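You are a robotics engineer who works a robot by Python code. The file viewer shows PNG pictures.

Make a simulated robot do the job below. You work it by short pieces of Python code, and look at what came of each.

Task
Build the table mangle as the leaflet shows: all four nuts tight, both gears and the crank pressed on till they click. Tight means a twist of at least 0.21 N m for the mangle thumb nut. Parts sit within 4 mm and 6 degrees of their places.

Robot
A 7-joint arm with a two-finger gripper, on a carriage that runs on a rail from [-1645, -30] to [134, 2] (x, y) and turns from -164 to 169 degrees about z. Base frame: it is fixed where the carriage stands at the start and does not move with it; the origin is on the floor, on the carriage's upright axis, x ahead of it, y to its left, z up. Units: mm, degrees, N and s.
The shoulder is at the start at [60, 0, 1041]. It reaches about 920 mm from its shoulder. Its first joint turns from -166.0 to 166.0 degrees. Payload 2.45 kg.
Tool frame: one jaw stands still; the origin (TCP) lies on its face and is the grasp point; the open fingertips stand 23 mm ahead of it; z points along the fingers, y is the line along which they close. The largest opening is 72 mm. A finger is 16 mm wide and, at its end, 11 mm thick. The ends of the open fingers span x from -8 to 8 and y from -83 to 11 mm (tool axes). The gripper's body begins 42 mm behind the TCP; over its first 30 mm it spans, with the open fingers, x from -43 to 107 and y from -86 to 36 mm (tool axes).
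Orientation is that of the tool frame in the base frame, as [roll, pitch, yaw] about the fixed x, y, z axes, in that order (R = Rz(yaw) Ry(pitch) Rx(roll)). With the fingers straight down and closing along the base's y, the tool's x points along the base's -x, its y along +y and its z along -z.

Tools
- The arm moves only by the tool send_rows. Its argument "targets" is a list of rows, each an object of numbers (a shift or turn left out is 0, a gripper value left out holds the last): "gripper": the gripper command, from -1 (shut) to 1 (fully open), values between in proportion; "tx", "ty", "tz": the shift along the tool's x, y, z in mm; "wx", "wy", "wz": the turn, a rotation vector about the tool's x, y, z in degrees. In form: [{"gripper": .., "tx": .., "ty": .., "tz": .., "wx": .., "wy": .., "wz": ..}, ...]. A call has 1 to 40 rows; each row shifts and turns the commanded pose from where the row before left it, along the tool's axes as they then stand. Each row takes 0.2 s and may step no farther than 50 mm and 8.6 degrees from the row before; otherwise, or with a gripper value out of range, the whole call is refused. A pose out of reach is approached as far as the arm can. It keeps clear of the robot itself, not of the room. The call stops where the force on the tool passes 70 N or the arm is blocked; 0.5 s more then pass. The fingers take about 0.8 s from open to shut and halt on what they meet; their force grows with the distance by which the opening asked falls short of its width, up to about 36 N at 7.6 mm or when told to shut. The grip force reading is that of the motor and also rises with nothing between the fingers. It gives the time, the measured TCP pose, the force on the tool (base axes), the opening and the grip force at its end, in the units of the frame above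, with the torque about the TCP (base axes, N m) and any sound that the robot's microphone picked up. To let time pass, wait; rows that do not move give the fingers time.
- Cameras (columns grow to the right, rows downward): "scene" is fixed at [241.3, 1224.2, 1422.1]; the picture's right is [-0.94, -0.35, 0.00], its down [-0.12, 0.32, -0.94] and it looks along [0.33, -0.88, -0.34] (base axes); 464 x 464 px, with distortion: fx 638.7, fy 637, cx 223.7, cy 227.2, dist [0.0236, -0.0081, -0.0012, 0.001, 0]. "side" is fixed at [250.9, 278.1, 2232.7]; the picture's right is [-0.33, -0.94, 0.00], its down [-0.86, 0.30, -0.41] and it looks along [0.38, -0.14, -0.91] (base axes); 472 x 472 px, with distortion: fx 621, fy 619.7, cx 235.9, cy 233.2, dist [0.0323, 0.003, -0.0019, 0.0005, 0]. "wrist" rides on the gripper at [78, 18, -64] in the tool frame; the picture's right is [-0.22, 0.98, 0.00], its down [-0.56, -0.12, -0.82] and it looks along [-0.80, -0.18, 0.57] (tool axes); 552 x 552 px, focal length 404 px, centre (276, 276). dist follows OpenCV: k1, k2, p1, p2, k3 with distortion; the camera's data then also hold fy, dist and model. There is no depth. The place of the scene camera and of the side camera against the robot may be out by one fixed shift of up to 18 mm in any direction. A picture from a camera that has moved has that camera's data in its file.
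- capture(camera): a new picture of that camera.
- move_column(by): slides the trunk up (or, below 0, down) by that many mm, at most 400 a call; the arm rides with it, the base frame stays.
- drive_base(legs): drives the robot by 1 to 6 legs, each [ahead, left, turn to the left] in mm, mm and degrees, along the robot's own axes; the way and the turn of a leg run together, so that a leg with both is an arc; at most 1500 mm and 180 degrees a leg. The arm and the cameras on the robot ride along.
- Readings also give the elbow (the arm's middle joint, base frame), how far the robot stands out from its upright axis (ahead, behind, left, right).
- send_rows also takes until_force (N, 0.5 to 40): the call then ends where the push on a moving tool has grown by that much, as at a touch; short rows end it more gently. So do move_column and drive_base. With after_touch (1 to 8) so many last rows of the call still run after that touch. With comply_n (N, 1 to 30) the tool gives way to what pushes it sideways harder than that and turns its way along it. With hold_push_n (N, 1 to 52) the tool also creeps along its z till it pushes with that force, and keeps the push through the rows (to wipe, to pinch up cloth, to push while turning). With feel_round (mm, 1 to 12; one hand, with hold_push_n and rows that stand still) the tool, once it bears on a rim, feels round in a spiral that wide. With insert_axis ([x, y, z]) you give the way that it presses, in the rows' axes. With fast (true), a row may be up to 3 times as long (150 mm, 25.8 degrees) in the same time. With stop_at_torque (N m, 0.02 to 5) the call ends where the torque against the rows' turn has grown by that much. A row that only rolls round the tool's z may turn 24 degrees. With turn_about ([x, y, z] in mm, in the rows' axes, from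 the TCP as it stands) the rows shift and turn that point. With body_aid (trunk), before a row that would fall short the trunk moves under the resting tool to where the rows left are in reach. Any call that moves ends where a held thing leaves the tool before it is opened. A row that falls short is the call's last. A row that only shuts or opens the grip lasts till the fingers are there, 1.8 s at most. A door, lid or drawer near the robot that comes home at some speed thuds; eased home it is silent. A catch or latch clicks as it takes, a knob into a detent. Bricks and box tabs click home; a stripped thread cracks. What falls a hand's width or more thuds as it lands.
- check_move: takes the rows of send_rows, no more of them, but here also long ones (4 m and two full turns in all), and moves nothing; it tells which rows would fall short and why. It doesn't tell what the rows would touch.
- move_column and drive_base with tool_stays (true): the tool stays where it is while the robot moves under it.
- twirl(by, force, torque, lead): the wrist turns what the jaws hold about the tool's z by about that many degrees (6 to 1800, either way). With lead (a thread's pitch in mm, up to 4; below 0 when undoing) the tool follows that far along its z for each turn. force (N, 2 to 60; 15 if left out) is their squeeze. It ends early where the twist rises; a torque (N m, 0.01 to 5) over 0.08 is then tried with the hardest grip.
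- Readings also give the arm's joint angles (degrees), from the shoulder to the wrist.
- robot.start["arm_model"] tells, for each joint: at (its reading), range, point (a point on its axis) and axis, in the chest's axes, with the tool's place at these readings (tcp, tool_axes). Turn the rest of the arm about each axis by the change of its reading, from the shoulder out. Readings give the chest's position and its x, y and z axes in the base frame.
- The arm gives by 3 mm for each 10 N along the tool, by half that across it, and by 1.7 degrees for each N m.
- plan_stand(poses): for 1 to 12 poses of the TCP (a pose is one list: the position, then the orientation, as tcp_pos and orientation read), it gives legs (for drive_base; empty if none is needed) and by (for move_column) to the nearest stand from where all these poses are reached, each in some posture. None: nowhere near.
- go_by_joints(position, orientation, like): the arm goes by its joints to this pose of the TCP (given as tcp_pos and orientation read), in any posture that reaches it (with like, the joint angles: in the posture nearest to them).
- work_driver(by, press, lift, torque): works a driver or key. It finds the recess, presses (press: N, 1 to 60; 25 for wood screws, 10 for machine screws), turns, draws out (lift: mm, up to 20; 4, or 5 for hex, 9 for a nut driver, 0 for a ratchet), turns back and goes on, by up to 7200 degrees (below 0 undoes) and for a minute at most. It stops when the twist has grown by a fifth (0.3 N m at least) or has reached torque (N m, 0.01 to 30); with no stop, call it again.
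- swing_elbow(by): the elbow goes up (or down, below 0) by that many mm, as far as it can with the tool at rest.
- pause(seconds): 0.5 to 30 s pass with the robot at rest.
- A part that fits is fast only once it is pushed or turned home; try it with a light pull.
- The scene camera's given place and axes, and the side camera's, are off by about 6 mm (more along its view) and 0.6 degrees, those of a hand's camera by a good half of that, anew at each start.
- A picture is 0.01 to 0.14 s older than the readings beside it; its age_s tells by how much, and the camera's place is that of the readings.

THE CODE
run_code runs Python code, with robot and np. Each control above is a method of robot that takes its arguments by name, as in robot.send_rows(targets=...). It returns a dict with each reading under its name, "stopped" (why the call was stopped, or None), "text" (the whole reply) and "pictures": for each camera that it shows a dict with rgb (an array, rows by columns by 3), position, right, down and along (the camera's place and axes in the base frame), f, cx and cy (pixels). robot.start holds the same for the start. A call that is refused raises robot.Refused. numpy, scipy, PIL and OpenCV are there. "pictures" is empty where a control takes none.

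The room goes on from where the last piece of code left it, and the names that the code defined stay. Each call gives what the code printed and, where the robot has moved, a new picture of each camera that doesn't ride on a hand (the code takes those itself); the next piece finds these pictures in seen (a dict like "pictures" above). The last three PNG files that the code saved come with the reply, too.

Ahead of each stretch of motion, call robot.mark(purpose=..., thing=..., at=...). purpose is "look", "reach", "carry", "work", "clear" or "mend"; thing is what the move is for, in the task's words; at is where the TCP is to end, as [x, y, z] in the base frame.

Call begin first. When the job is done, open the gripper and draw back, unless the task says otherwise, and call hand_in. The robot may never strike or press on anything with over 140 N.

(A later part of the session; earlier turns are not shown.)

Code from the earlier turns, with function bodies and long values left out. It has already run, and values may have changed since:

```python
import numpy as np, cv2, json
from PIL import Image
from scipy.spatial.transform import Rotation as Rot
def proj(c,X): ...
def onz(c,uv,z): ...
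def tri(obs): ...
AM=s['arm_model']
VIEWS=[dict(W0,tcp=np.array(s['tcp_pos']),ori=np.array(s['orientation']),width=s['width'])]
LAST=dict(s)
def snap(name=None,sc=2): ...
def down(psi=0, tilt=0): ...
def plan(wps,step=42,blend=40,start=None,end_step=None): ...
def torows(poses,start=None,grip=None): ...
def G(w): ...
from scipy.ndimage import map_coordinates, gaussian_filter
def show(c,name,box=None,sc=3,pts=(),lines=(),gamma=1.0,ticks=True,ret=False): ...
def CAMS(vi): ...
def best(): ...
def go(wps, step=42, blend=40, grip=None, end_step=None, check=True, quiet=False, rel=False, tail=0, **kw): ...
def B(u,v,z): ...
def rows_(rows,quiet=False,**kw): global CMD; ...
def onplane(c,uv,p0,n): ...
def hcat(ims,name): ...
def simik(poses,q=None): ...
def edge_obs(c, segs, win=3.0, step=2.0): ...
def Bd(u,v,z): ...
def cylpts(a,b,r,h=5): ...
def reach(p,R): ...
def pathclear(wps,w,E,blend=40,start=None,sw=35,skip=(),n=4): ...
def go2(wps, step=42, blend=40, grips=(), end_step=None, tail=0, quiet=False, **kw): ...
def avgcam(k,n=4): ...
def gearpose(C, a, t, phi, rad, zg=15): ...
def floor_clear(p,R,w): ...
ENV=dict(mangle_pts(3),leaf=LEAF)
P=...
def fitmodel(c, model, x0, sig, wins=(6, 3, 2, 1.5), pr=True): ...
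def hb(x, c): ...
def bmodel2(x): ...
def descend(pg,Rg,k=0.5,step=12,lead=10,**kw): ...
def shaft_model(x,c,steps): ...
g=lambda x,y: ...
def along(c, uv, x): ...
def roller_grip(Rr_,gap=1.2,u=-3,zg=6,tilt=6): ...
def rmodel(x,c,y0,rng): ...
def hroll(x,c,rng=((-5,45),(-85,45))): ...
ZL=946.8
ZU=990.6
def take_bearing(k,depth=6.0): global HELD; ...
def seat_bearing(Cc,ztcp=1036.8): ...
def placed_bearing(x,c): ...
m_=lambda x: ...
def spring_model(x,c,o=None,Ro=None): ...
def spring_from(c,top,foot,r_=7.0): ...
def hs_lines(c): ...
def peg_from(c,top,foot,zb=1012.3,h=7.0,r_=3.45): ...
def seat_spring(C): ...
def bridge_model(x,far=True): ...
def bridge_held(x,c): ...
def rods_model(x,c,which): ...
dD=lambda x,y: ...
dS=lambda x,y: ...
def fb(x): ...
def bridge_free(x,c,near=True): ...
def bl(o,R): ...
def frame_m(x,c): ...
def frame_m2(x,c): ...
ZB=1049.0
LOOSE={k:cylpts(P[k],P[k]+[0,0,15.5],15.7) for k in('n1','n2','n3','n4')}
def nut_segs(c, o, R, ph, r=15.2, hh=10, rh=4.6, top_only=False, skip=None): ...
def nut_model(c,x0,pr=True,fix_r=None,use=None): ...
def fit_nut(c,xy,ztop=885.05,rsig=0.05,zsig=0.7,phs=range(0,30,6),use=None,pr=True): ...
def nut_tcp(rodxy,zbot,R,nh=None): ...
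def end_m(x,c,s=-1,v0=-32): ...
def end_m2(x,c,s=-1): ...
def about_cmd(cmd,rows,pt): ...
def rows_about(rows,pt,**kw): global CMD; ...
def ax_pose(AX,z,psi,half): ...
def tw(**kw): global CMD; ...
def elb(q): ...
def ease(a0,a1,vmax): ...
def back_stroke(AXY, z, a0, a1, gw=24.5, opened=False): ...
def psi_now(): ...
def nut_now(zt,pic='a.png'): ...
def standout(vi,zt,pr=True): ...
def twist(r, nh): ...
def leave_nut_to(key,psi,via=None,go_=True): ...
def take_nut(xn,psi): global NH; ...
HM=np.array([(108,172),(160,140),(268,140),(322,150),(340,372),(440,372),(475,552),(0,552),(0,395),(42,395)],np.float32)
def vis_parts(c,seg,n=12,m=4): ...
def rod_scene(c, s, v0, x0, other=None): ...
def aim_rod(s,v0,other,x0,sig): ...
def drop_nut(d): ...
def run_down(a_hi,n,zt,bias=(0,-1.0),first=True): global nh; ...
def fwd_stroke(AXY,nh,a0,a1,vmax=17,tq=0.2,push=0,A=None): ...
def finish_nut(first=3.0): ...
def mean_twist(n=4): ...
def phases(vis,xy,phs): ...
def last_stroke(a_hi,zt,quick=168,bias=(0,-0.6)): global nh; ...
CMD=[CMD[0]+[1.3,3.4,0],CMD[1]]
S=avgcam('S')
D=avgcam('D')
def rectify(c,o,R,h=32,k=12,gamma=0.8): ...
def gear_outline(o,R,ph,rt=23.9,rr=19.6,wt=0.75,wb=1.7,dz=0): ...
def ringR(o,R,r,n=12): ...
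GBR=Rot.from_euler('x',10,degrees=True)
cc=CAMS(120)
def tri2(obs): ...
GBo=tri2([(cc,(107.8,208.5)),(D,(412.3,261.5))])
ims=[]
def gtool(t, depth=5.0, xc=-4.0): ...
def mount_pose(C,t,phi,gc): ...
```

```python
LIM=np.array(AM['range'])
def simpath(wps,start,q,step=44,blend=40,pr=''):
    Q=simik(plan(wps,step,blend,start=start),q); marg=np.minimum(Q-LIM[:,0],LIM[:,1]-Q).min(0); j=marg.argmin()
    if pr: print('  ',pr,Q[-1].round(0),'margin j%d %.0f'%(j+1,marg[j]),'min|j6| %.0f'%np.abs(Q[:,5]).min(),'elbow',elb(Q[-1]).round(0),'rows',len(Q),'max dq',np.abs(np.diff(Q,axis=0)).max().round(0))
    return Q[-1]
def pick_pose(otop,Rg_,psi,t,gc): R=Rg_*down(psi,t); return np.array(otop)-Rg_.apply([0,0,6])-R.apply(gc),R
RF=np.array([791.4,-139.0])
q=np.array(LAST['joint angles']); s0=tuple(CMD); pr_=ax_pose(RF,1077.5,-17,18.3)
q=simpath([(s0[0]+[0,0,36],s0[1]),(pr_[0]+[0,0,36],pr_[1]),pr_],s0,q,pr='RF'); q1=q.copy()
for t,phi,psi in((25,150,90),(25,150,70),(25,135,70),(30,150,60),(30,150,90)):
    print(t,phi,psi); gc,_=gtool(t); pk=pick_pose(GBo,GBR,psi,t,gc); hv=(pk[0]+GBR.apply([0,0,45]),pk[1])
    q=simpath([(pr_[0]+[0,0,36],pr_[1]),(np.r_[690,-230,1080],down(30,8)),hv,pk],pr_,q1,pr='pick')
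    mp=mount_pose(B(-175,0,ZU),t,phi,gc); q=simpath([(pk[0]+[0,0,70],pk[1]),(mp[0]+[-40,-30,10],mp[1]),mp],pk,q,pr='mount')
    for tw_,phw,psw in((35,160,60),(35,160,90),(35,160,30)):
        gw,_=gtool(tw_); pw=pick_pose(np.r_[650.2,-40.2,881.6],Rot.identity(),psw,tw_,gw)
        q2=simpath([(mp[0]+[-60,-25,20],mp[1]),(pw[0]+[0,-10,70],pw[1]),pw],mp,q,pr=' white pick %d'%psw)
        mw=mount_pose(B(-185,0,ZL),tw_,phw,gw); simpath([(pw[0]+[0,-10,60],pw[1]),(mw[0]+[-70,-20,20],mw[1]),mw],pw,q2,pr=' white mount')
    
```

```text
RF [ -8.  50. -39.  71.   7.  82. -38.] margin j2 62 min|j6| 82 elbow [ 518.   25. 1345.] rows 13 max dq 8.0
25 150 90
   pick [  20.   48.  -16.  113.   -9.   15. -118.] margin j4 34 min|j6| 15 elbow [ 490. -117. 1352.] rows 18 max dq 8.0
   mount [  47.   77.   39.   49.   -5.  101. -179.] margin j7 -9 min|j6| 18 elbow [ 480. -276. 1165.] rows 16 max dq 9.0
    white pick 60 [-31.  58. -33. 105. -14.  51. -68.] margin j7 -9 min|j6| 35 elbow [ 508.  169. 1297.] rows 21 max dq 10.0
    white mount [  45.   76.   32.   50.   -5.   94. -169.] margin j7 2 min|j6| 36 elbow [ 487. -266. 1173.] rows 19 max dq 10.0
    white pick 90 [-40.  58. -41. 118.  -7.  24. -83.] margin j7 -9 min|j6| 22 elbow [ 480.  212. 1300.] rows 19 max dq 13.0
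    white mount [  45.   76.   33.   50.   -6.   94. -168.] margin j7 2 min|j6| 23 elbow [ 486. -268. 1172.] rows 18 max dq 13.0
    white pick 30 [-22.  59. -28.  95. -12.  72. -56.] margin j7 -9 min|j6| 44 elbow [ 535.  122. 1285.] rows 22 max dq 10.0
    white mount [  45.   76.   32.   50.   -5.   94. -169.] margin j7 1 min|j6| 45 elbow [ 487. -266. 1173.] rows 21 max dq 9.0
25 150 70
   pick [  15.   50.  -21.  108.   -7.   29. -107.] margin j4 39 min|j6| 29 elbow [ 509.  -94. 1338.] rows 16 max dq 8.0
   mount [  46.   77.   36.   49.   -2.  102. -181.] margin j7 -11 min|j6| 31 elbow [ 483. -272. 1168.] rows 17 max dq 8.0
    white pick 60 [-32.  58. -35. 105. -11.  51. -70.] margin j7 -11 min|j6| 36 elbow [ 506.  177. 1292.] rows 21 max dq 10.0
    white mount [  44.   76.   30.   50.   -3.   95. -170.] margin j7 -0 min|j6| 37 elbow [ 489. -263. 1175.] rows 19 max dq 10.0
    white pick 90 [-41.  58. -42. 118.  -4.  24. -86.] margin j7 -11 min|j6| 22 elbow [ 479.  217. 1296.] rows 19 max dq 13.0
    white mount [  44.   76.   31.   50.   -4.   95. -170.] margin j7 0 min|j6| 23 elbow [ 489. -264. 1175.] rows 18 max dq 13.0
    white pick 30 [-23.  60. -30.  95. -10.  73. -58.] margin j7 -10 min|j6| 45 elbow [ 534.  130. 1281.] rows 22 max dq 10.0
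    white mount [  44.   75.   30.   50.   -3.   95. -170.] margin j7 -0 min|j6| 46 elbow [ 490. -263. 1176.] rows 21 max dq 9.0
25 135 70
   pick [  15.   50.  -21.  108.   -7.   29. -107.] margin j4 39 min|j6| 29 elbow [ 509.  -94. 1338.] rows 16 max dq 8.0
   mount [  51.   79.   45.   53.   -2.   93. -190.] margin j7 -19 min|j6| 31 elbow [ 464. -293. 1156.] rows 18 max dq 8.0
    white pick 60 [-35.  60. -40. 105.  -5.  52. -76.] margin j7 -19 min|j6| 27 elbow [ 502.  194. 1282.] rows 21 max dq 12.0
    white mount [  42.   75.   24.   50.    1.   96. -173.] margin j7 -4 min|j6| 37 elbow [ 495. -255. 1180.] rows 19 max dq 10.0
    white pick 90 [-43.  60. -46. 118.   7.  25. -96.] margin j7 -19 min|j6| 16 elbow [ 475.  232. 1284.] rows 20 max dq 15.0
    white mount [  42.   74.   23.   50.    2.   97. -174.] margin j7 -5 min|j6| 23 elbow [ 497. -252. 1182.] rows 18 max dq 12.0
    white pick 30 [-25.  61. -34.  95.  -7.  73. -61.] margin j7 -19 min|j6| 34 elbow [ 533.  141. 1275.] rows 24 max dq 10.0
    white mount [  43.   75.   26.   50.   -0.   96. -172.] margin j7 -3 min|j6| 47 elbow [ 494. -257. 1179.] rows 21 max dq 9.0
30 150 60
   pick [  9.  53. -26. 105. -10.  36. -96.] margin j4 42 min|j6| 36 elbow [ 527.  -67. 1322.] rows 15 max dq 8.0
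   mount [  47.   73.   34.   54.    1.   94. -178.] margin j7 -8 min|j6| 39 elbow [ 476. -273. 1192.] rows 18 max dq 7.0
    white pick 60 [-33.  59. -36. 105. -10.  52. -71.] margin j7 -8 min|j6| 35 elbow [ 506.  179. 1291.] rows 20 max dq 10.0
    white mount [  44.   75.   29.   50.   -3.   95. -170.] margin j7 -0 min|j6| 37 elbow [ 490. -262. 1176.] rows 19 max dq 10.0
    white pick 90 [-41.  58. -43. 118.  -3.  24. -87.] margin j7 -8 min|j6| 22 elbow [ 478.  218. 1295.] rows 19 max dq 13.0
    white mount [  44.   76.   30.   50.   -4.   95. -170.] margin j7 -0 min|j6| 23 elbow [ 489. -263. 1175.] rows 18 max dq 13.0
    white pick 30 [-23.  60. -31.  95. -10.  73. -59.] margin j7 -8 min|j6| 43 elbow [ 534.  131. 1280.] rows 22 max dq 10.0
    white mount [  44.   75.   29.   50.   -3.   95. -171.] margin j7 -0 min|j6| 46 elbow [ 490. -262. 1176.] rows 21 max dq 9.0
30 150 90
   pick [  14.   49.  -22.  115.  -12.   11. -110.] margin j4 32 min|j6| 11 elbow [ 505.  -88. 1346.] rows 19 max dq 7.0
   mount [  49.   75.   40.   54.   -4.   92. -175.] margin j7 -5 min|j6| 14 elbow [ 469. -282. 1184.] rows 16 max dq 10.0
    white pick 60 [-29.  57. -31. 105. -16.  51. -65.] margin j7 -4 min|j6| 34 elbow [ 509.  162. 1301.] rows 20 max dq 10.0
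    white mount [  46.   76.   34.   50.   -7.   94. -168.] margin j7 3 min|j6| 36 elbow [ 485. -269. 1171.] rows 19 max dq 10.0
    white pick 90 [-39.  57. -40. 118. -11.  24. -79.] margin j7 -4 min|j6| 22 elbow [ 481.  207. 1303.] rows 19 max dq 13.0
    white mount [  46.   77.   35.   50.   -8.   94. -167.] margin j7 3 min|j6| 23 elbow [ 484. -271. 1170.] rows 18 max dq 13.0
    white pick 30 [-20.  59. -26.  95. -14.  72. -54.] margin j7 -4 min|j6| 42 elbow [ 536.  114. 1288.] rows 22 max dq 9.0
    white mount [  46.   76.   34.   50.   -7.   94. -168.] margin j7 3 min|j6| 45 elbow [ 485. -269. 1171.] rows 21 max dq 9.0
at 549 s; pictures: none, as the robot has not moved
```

```python
CMD=[CMD[0]+[-0.3,0.8,0],CMD[1]]
AXY=RF.copy(); p_,R0=CMD; q0_=p_+R0.apply([0,4,0]); pr_=ax_pose(AXY,1078.0,-16,19)
wps=[(q0_+[0,0,4],R0),(np.r_[q0_[:2],1108],R0),(np.r_[pr_[0][:2],1108],pr_[1]),pr_]
pathclear(wps[1:],39,ENV,blend=22,n=6,start=wps[0],sw=None)
robot.mark(purpose='clear',thing='thumb nut',at=wps[1][0].tolist())
rows=torows([(q0_,R0)],start=tuple(CMD)); rows[0]['gripper']=G(39); rows_(rows,True)
robot.mark(purpose='reach',thing='thumb nut',at=pr_[0].tolist())
r=go(wps,step=40,blend=22,end_step=5)
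xq,nh=nut_now(1065.5)
```

```text
clear [(2, ('fix', 'nutLF'), np.float64(0.0)), (4, ('fix', 'nutRF'), np.float64(1.0)), (5, ('mov', 'nutRF'), np.float64(1.0)), (6, ('fix', 'bridge'), np.float64(1.0)), (6, ('mov', 'bridge'), np.float64(1.0)), (7, ('mov', 'nutLF'), np.float64(0.0))] reach 648
t 553.4 F [-0.1, 0.6, -0.3] T [0.02, 0.0, -0.02] w 38.9 gf 0.0 q [-7.6, 49.7, -37.5, 71.2, 6.5, 81.4, -37.8] stop None
   at [ 797.5 -120.4 1076.2] cmd [ 796.6 -120.7 1078. ] dev [ 0.9  0.3 -1.8] [0.0, 0.18, 0.01]
   to aim [ 0.9  0.3 -1.8] [0.0, 0.18, 0.01] rows 15
view 180
nut [791.22, -138.38, 1065.56, 5.61, 15.2, 10.3, 4.42] err 0.33 126 in tool [  1.1 -19.   10.6]
at 553 s; pictures: scene, side, a.png
```

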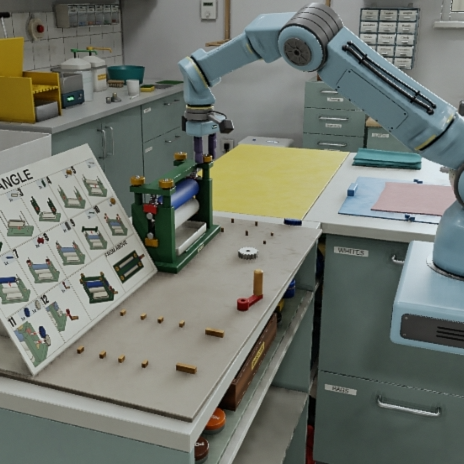

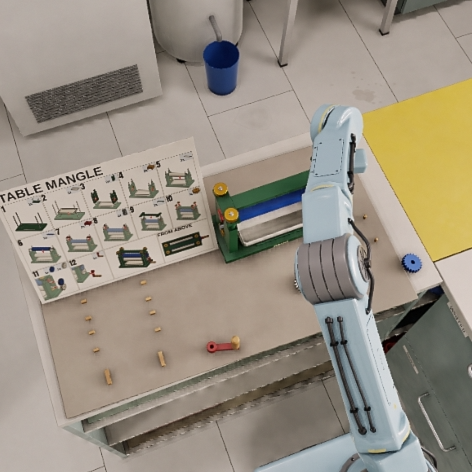

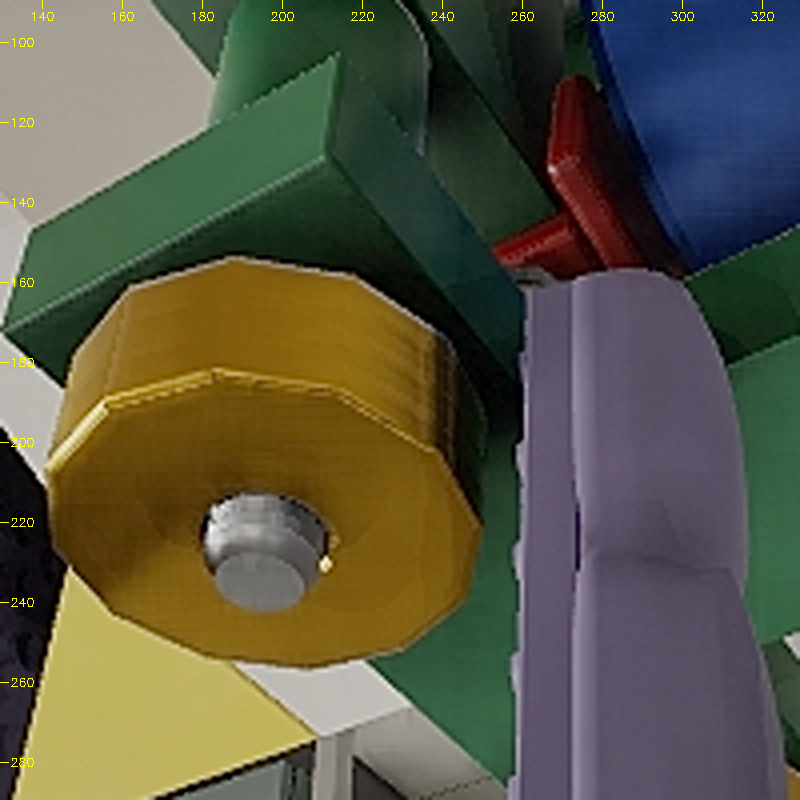

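```python
robot.mark(purpose='work',thing='thumb nut',at=ax_pose(AXY,1077,-26,13.5)[0].tolist())
r=rows_([dict(ty=-5.2,tx=0.6,gripper=G(31)),dict(gripper=-1)]); xq,nh=nut_now(1065.5,None); t0=twist(r,nh); print(t0)
r=rows_about([dict(wz=1.0)]*16,[nh[0],nh[1],0],stop_at_torque=round(0.38-t0,2)); print(psi_now(),twist(r,nh))
snap(); phases([180,-2,-1],AXY,[-6,0,6]); show(CAMS(-1),'a.png',box=(130,90,330,290),sc=4,gamma=0.7)
```

```text
t 554.1 F [-1.4, 0.6, -0.1] T [0.04, 0.01, -0.02] w 27.2 gf 36.1 q [-7.1, 49.5, -37.4, 71.4, 6.4, 81.3, -38.2] stop None
   at [ 795.5 -125.3 1077. ] cmd [ 794.6 -125.6 1078. ] dev [ 0.8  0.2 -1. ] [-0.05, 0.16, -0.11]
view 181
nut [791.02, -137.57, 1066.01, 4.79, 15.21, 10.29, 4.41] err 0.36 128 in tool [  0.8 -13.   11. ]
-0.00023027279630084482
t 557.0 F [-1.3, -0.1, 0.6] T [-0.04, 0.15, 0.02] w 26.5 gf 36.4 q [-7.5, 49.9, -38.5, 71.2, 7.2, 81.8, -34.1] stop stopped in row 6: the torque grew by the amount asked; the commanded pose is now the measured one
   > stopped in row 6: the torque grew by the amount asked; the commanded pose is now the measured one
   at [ 795.3 -126.2 1077.2] cmd [ 795.3 -126.2 1077.2] dev [0. 0. 0.] [0.0, 0.0, 0.0]
-20.909055945029753 0.03482795879816352
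view 182
180 hand -15.99 nut 5.45 nut-hand 21.44
-2 hand -16.11 nut 4.13 nut-hand 20.23
-1 hand -20.91 nut 0.9 nut-hand 21.81
at 557 s; pictures: scene, side, a.png
```

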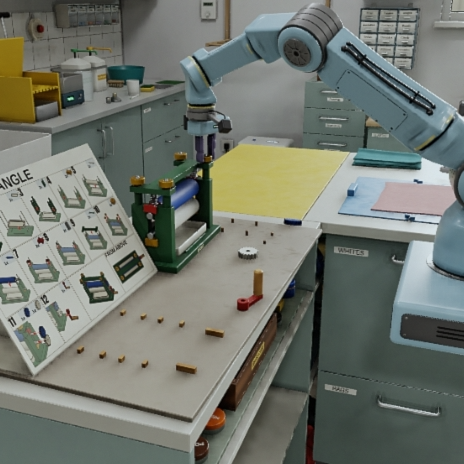

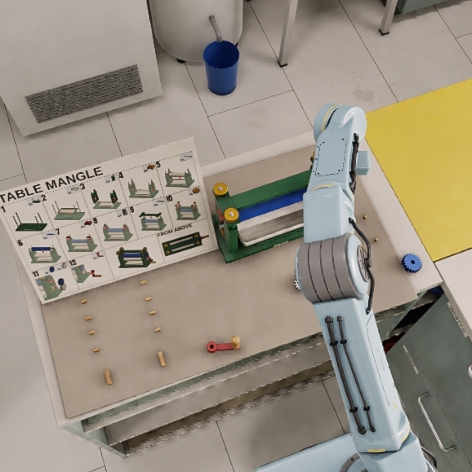

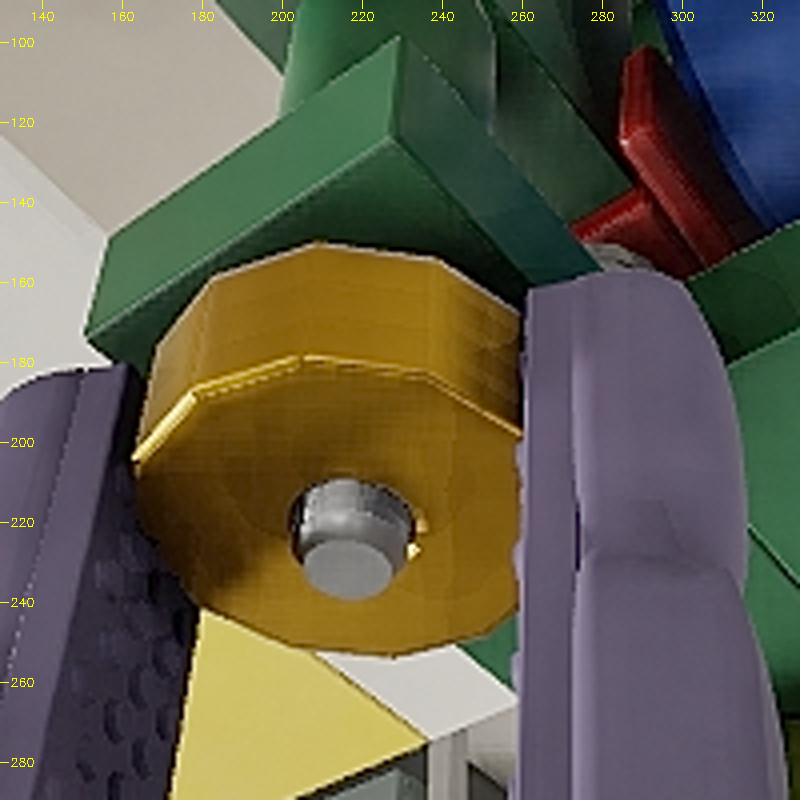

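```python
TB=30; gcB,aB=gtool(TB,depth=6.5); print(gcB)
pk=pick_pose(GBo,GBR,78,TB,gcB+[0,-6,0]); hv=(pk[0]+GBR.apply([0,0,42]),pk[1])
p_,R0=CMD; q0_=p_+R0.apply([0,4,0])
wps=[(q0_+[0,0,4],R0),(np.r_[q0_[:2],1110],R0),(np.r_[690,-225,1085],down(30,10)),(hv[0]+GBR.apply([0,0,35]),hv[1]),hv]
pathclear(wps[1:],60,dict(ENV,**LOOSE),blend=35,n=6,start=wps[0],sw=None); q=simpath(wps,tuple(CMD),np.array(LAST['joint angles']),pr='hover')
mp=mount_pose(B(-175,0,ZU),TB,170,gcB); simpath([pk,(pk[0]+[0,0,70],pk[1]),(mp[0]+[-40,-30,10],mp[1]),mp],hv,q,pr='mount'); print(reach(*mp))
robot.mark(purpose='clear',thing='thumb nut',at=wps[1][0].tolist())
rows=torows([(q0_,R0)],start=tuple(CMD)); rows[0]['gripper']=G(40); rows_(rows,True)
robot.mark(purpose='reach',thing='blue gear',at=hv[0].tolist())
r=go2(wps,step=44,blend=35,grips=[(0.3,G(60))],end_step=8)
snap(); c=CAMS(-1); show(c,'a.png',sc=2,lines=ringR(GBo,GBR,23.9,24)+ringR(GBo-GBR.apply([0,0,12]),GBR,23.9,24),gamma=0.7)
```

```text
[ -1.8 -23.3  19.1]
   clear [(2, ('fix', 'nutRF'), np.float64(0.0)), (9, ('fix', 'bridge'), np.float64(0.0)), (13, ('fix', 'rodR'), np.float64(0.0)), (22, ('fix', 'cheekR'), np.float64(0.0)), (26, ('mov', 'bridge'), np.float64(0.0)), (28, ('fix', 'springs'), np.float64(0.0))] reach 647
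   hover [  12.   45.  -24.  112.  -16.   25. -105.] margin j4 35 min|j6| 25 elbow [ 490.  -77. 1368.] rows 17 max dq 8.0
   mount [  41.   75.   28.   43.   -9.  112. -166.] margin j7 4 min|j6| 22 elbow [ 503. -246. 1180.] rows 17 max dq 9.0
708
t 561.8 F [-0.1, -0.7, -0.3] T [0.03, 0.01, -0.01] w 59.7 gf 0.0 q [12.4, 44.4, -22.8, 112.6, -17.3, 24.8, -103.1] stop None
   at [ 583.  -287.6  934.8] cmd [ 585.1 -290.2  933.4] dev [-2.1  2.6  1.4] [0.14, -0.28, 0.06]
   to aim [-2.1  2.6  1.4] [0.14, -0.28, 0.07] rows 18
view 183
at 562 s; pictures: scene, side, a.png
```

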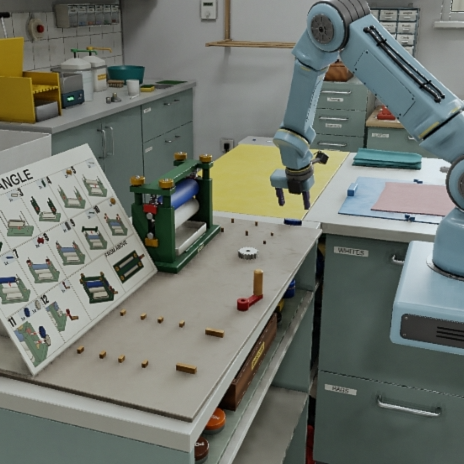

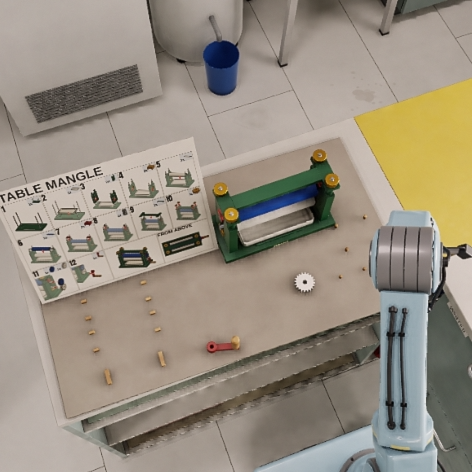

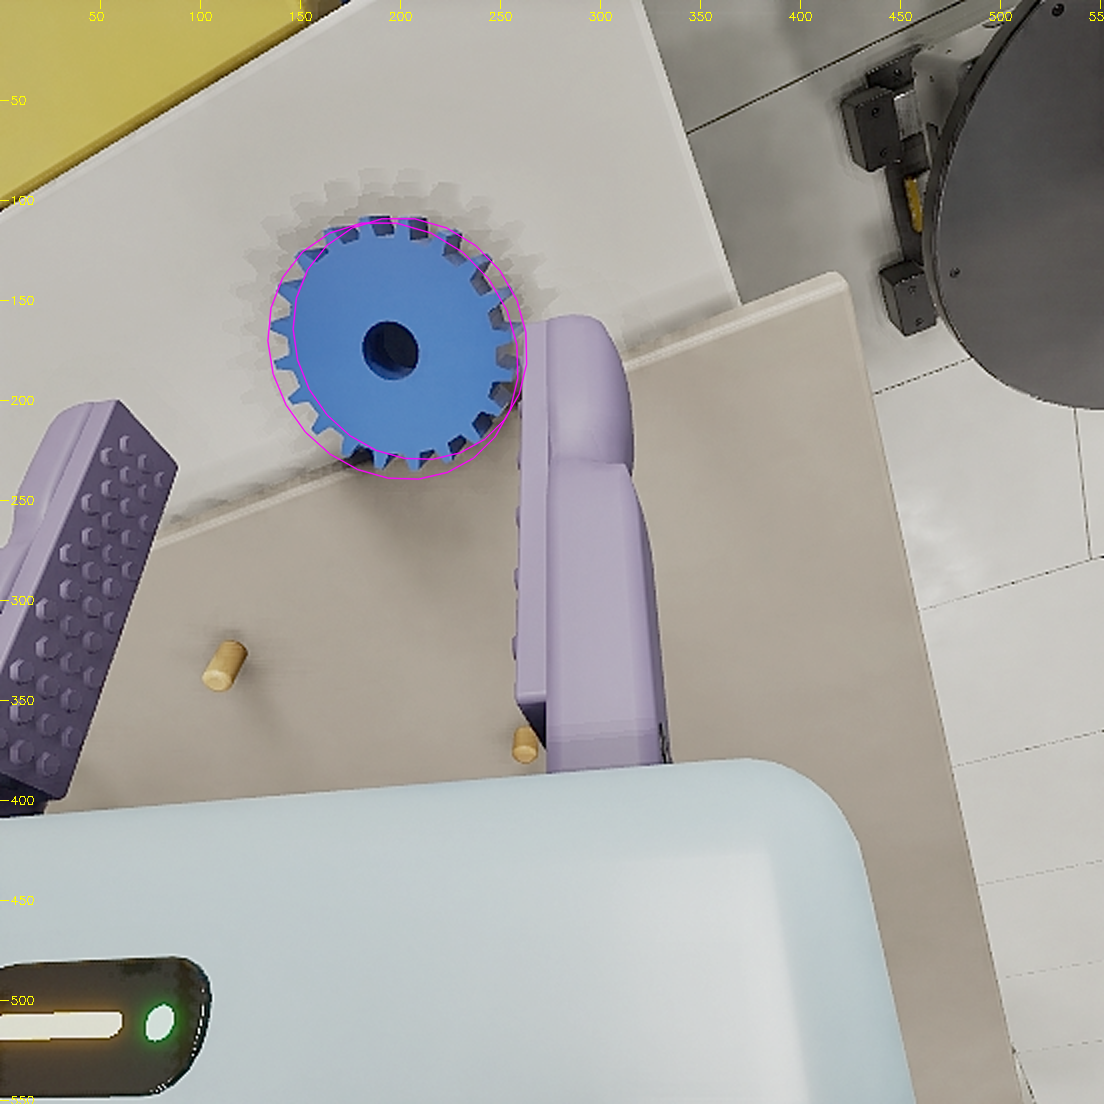

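```python
GP=dict(rt=23.6,rr=19.6,wt=0.75,wb=1.7)
def gear_m(o0,R0,keep=None,free=False,bore=5.1):
    def m(x):
        o=o0+x[:3]; R=Rot.from_rotvec(R0.apply(np.radians([x[3],x[4],0])))*R0; kw=dict(GP)
        if free: kw=dict(rt=x[6],rr=x[7],wt=x[8],wb=x[9])
        V=gear_outline(o,R,x[5],**kw); sg=[]
        for k in range(22):
            if keep is not None and not keep[k]: continue
            a,b,c_,d=V[4*k:4*k+4]; e=V[(4*k+4)%88]; sg+=[[a+.15*(b-a),a+.85*(b-a)],[c_+.15*(d-c_),c_+.85*(d-c_)],[d+.2*(e-d),d+.8*(e-d)],[b,c_]]
        return sg+ringR(o,R,x[10] if free else bore,12)
    return m
def fit_gear(c,o0,R0,sig=(2,2,1.5,2,2),hide=None,free=False,phs=None,pr=True):
    b=None
    for ph in (np.arange(0,16.3,2.7) if phs is None else phs):
        V=gear_outline(o0,R0,ph,**GP); U=proj(c,V[1::4]); keep=[not(hide is not None and hide(u)) for u in U]
        m=gear_m(o0,R0,keep,free); x0=np.r_[0,0,0,0,0,ph]; sg=list(sig)+[3]
        if free: x0=np.r_[x0,GP['rt'],GP['rr'],GP['wt'],GP['wb'],5.1]; sg+=[.5,.5,.3,.3,.3]
        x=fitmodel(c,m,x0,sg,wins=(3.5,2.5,2,1.5),pr=False); o=edge_obs(c,m(x),1.5); e=np.mean([abs((proj(c,a[1])[0]-a[3])@a[2]) for a in o])+40/len(o)
        if b is None or e<b[0]: b=(e,x,m,len(o))
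    x=b[1]; o=o0+x[:3]; R=Rot.from_rotvec(R0.apply(np.radians([x[3],x[4],0])))*R0
    if pr: print('gear',o,'n',R.apply([0,0,1]).round(3).tolist(),'x',x.round(2).tolist(),'err',round(b[0]-40/b[3],2),b[3])
    return o,R,x[5],b[2](x)
o0=onplane(c,(195.5,175),GBo,GBR.apply([0,0,1])); print(o0)
o_g,R_g,ph_g,L=fit_gear(c,o0,GBR,hide=lambda u:u[0]>254,free=True,sig=(2,2,0.8,2,2))
show(c,'a.png',box=(120,95,275,250),sc=7,lines=L+[gear_outline(o_g,R_g,ph_g,dz=-12,**GP)],gamma=0.7)
print('mat edge',onz(c,(100,266),869.5),onz(c,(350,168),869.5))
```

```text
[ 611.4 -296.1  878.1]
gear [ 611.6 -296.1  878.2] n [0.002, -0.169, 0.986] x [0.18, -0.06, 0.13, -0.29, 0.11, 6.29, 23.4, 19.93, 0.73, 1.71, 5.43] err 0.5 178
mat edge [ 677.9 -273.   869.5] [ 557.9 -273.1  869.5]
at 562 s; pictures: a.png
```

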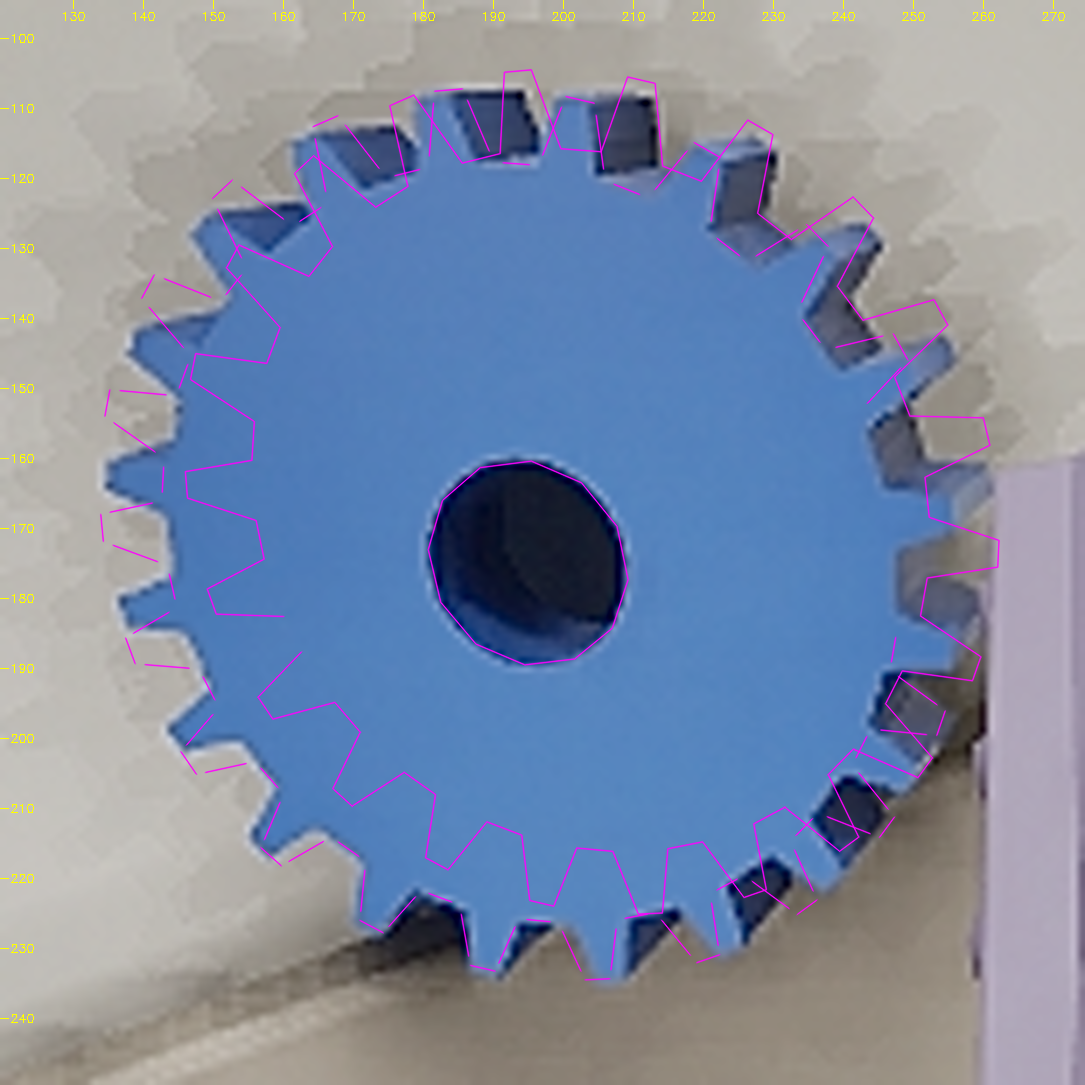

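```python
def ringprof(c,o,R,r,n=720):
    a=np.radians(np.arange(n)*360/n); U=proj(c,o+R.apply(np.c_[r*np.cos(a),r*np.sin(a),0*a])); return np.stack([map_coordinates(c['rgb'][...,j].astype(float),[U[:,1],U[:,0]],order=1,mode='nearest') for j in range(3)],1),U
I,U=ringprof(c,o_g,R_g,21.3); s_=I[:,2]-I[:,0]; F_=np.fft.rfft(s_); print([(k,round(abs(F_[k]))) for k in range(17,25)])
cw=CAMS(123); I,U=ringprof(cw,np.r_[650.6,-40,881.7],Rot.identity(),21.3); F_=np.fft.rfft(I[:,2]); print([(k,round(abs(F_[k]))) for k in range(17,25)])
Image.fromarray(rectify(c,o_g,R_g,h=28,k=16)).save('a.png')
```

```text
[(17, 1538), (18, 3907), (19, 5597), (20, 18687), (21, 363), (22, 2270), (23, 354), (24, 323)]
[(17, 1272), (18, 2947), (19, 7169), (20, 20371), (21, 4112), (22, 904), (23, 880), (24, 325)]
at 562 s; pictures: a.png
```

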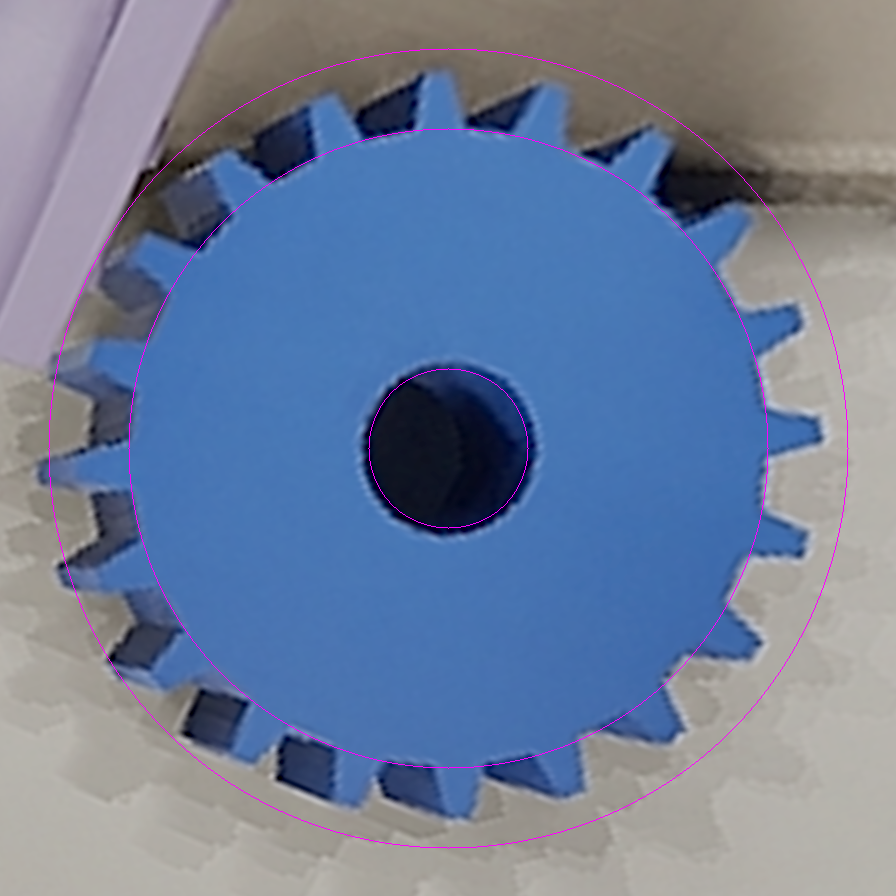

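```python
NT=20; GP=dict(rt=23.4,rr=19.9,wt=0.7,wb=1.55)
def gear_outline(o,R,ph,rt=23.4,rr=19.9,wt=0.7,wb=1.55,dz=0):
    out=[]
    for k in range(NT):
        t=np.radians(ph+k*360/NT); e=np.array([np.cos(t),np.sin(t),0]); n=np.array([-np.sin(t),np.cos(t),0]); z=np.array([0,0,dz])
        out+=[rr*e-wb*n+z,rt*e-wt*n+z,rt*e+wt*n+z,rr*e+wb*n+z]
    return np.array(o)+R.apply(np.array(out))
def gear_m(o0,R0,keep=None,free=False,bore=5.4):
    def m(x):
        o=o0+x[:3]; R=Rot.from_rotvec(R0.apply(np.radians([x[3],x[4],0])))*R0; kw=dict(GP)
        if free: kw=dict(rt=x[6],rr=x[7],wt=x[8],wb=x[9])
        V=gear_outline(o,R,x[5],**kw); sg=[]
        for k in range(NT):
            if keep is not None and not keep[k]: continue
            a,b,c_,d=V[4*k:4*k+4]; e=V[(4*k+4)%(4*NT)]; sg+=[[a+.15*(b-a),a+.85*(b-a)],[c_+.15*(d-c_),c_+.85*(d-c_)],[d+.2*(e-d),d+.8*(e-d)],[b,c_]]
        return sg+ringR(o,R,x[10] if free else bore,12)
    return m
o_g,R_g,ph_g,L=fit_gear(c,o_g,R_g,hide=lambda u:u[0]>250,free=True,sig=(2,2,0.5,2,2),phs=[0,3,6])
show(c,'a.png',box=(120,95,275,250),sc=7,lines=L,gamma=0.7)
Rg_=Rot.from_rotvec(np.cross([0,0,1],R_g.apply([0,0,1]))); e1=R_g.apply([np.cos(np.radians(ph_g)),np.sin(np.radians(ph_g)),0]); ph0=np.degrees(np.arctan2(*Rg_.inv().apply(e1)[[1,0]])); print(ph0)
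psi=[a for a in ph0+9+18*np.arange(10)-90 if 75<a<93][0]; print(psi)
pk=pick_pose(o_g,Rg_,psi,TB,gcB+[0,-4.5,0])
for nm,pt_ in dict(f1=(-8,0,23),f2=(-8,11,23),f3=(8,11,23),m1=(-8,-60,23),m2=(-8,-71,23),m3=(-8,-47,23),up=(-8,11,10),black=(-43,0,-45)).items(): print(nm,pk[0]+pk[1].apply(pt_))
```

```text
gear [ 611.6 -296.2  878.3] n [0.005, -0.212, 0.977] x [0.01, -0.04, 0.02, 2.51, 0.17, 2.78, 23.31, 19.9, 0.8, 1.61, 5.44] err 0.2 195
2.8038661305467203
83.80386613054671
f1 [ 584.2 -287.3  867.5]
f2 [ 573.3 -286.1  867.8]
f3 [ 571.8 -301.2  872.8]
m1 [ 643.9 -293.6  865.9]
m2 [ 654.8 -294.7  865.6]
m3 [ 631.  -292.2  866.2]
up [ 574.1 -282.1  880.2]
black [ 591.4 -233.4  921.4]
at 562 s; pictures: a.png
```

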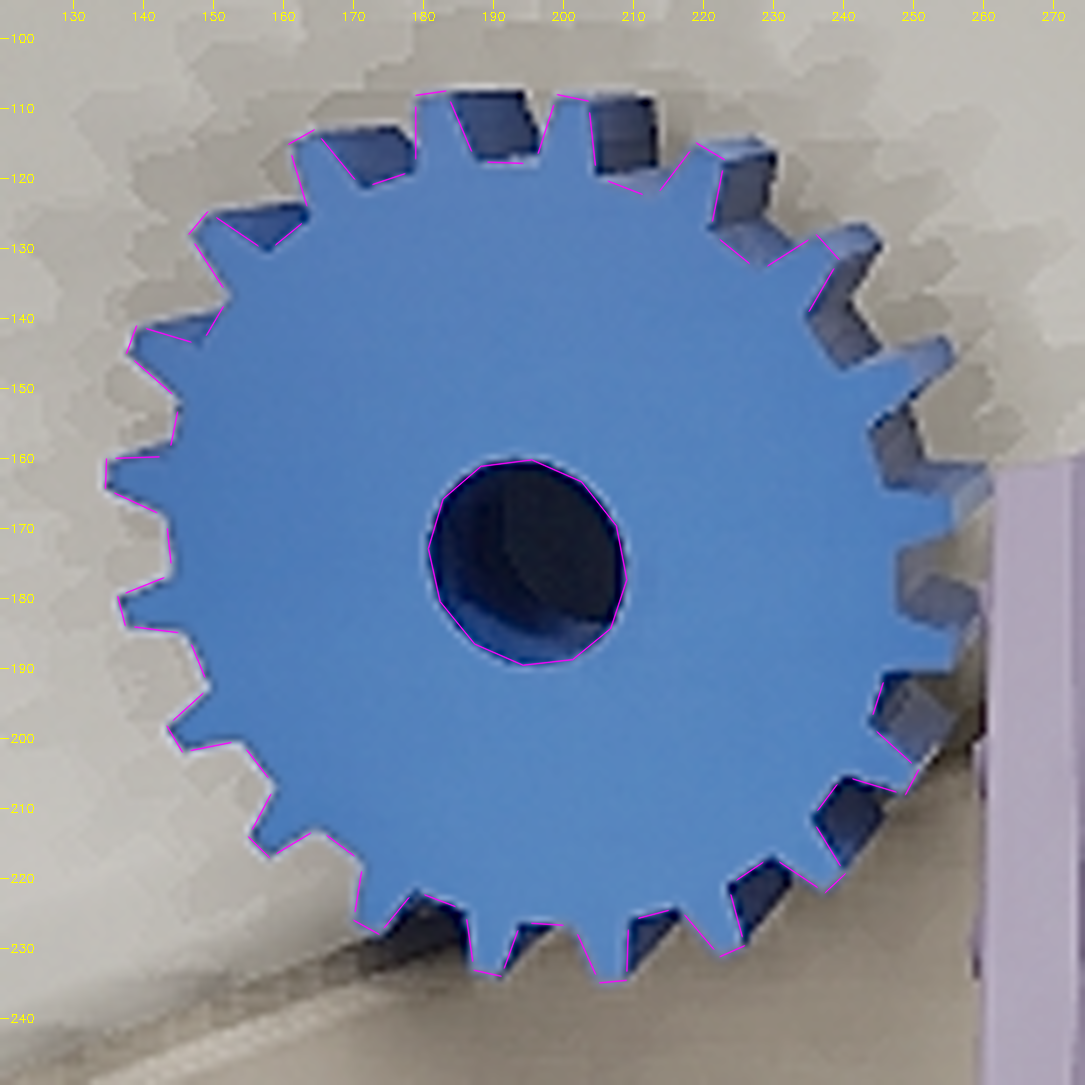

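```python
Rg_=Rot.from_euler('x',11,degrees=True); o_b=o_g+[0,0,-0.4]; nB=Rg_.apply([0,0,1])
CMD=[best()[0]+[0.6,-0.8,-0.4],CMD[1]]
p1,Rp=pick_pose(o_b,Rg_,83.8,TB,gcB+[0,-4.5,0]); p2,_=pick_pose(o_b,Rg_,83.8,TB,gcB+[0,-0.3,0])
robot.mark(purpose='reach',thing='blue gear',at=p2.tolist())
r=go([(p1+16*nB,Rp),(p1,Rp)],step=15,blend=6,end_step=4,rel=False)
snap(); c=CAMS(-1); o2,R2,ph2,L=fit_gear(c,o_g,R_g,hide=lambda u:u[0]>246 or u[0]<110,sig=(2,2,1.5,1.5,1.5),phs=[0,3,6])
print('centre in tool',c['tR'].inv().apply(o2-R2.apply([0,0,6])-c['tp']),'want',gcB); show(c,'a.png',box=(20,100,340,400),sc=4,lines=L,gamma=0.7)
```

```text
t 563.2 F [0.9, -0.6, -0.1] T [-0.01, -0.03, -0.02] w 59.7 gf 0.0 q [15.0, 49.0, -20.0, 113.1, -17.1, 15.9, -102.9] stop None
   at [ 586.  -289.4  890.7] cmd [ 584.8 -287.6  891.2] dev [ 1.2 -1.9 -0.5] [0.07, -0.27, -0.21]
   to aim [ 1.2 -1.9 -0.5] [0.07, -0.27, -0.21] rows 5
view 184
gear [ 612.6 -296.2  877.4] n [0.001, -0.218, 0.976] x [1.01, -0.05, -0.86, 0.38, -0.25, 2.84] err 0.25 214
centre in tool [ -3.7 -27.3  18.5] want [ -1.8 -23.3  19.1]
at 563 s; pictures: scene, side, a.png
```

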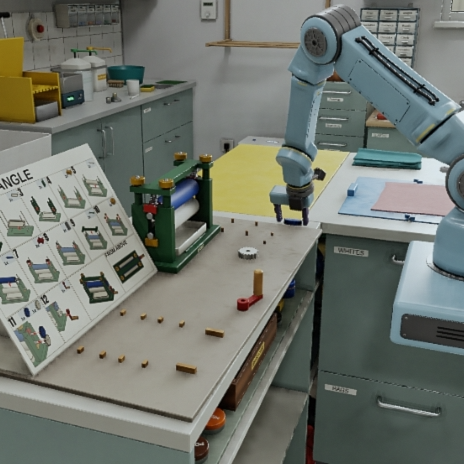

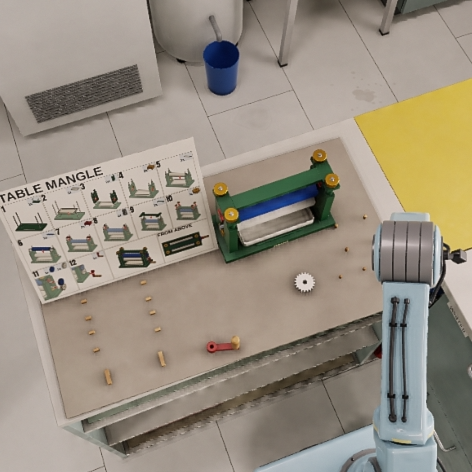

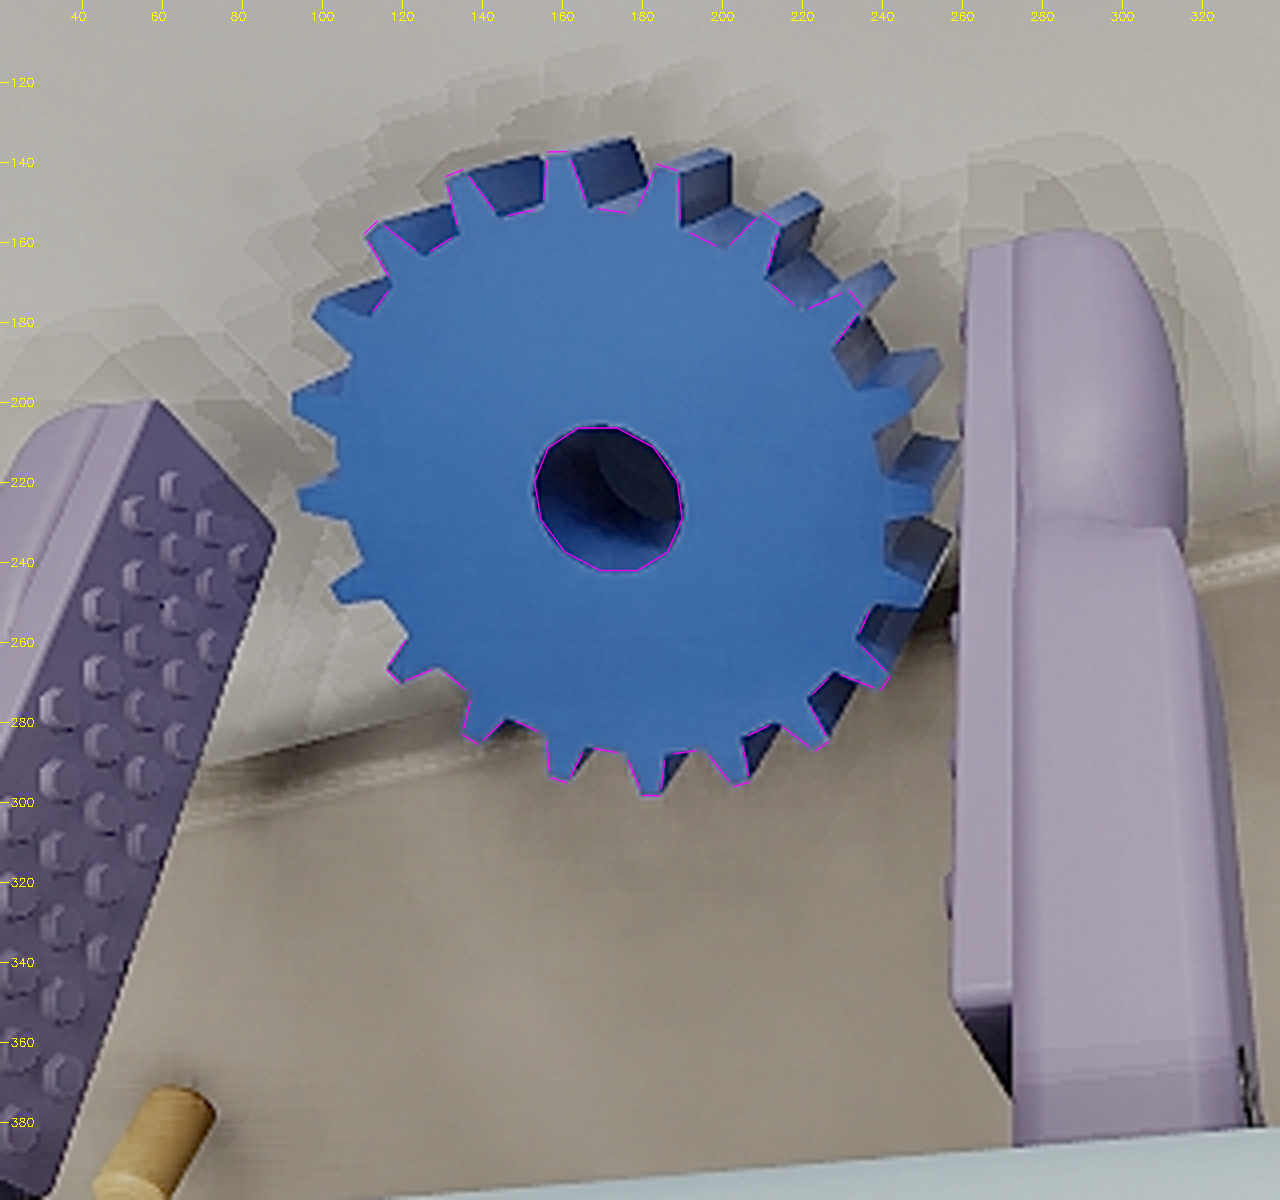

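```python
r=rows_([dict(tx=-2.0,ty=-3.8,tz=0.0,gripper=G(52)),dict(gripper=-1)])
snap(); c=CAMS(-1); o2,R2,ph2,L=fit_gear(c,o2,R2,hide=lambda u:u[0]>246 or u[0]<125,sig=(2,2,1.5,1.5,1.5),phs=[0,3,6])
print('centre in tool',c['tR'].inv().apply(o2-R2.apply([0,0,6])-c['tp']),'axis',c['tR'].inv().apply(R2.apply([0,0,-1])).round(3).tolist()); show(c,'a.png',box=(60,100,340,380),sc=4,lines=L,gamma=0.7)
```

```text
t 564.2 F [0.2, 0.2, -0.3] T [0.02, 0.0, 0.05] w 40.7 gf 35.2 q [14.8, 49.1, -19.8, 112.8, -17.3, 16.1, -102.9] stop None
   at [ 589.2 -288.2  889.9] cmd [ 588.8 -286.1  890.4] dev [ 0.5 -2.2 -0.5] [0.02, -0.21, 0.24]
view 185
gear [ 612.3 -296.5  878.3] n [0.002, -0.224, 0.975] x [-0.28, -0.32, 0.88, 0.35, 0.11, -0.92] err 0.57 96
centre in tool [ -1.2 -23.9  17.7] axis [-0.528, 0.009, 0.849]
at 564 s; pictures: scene, side, a.png
```

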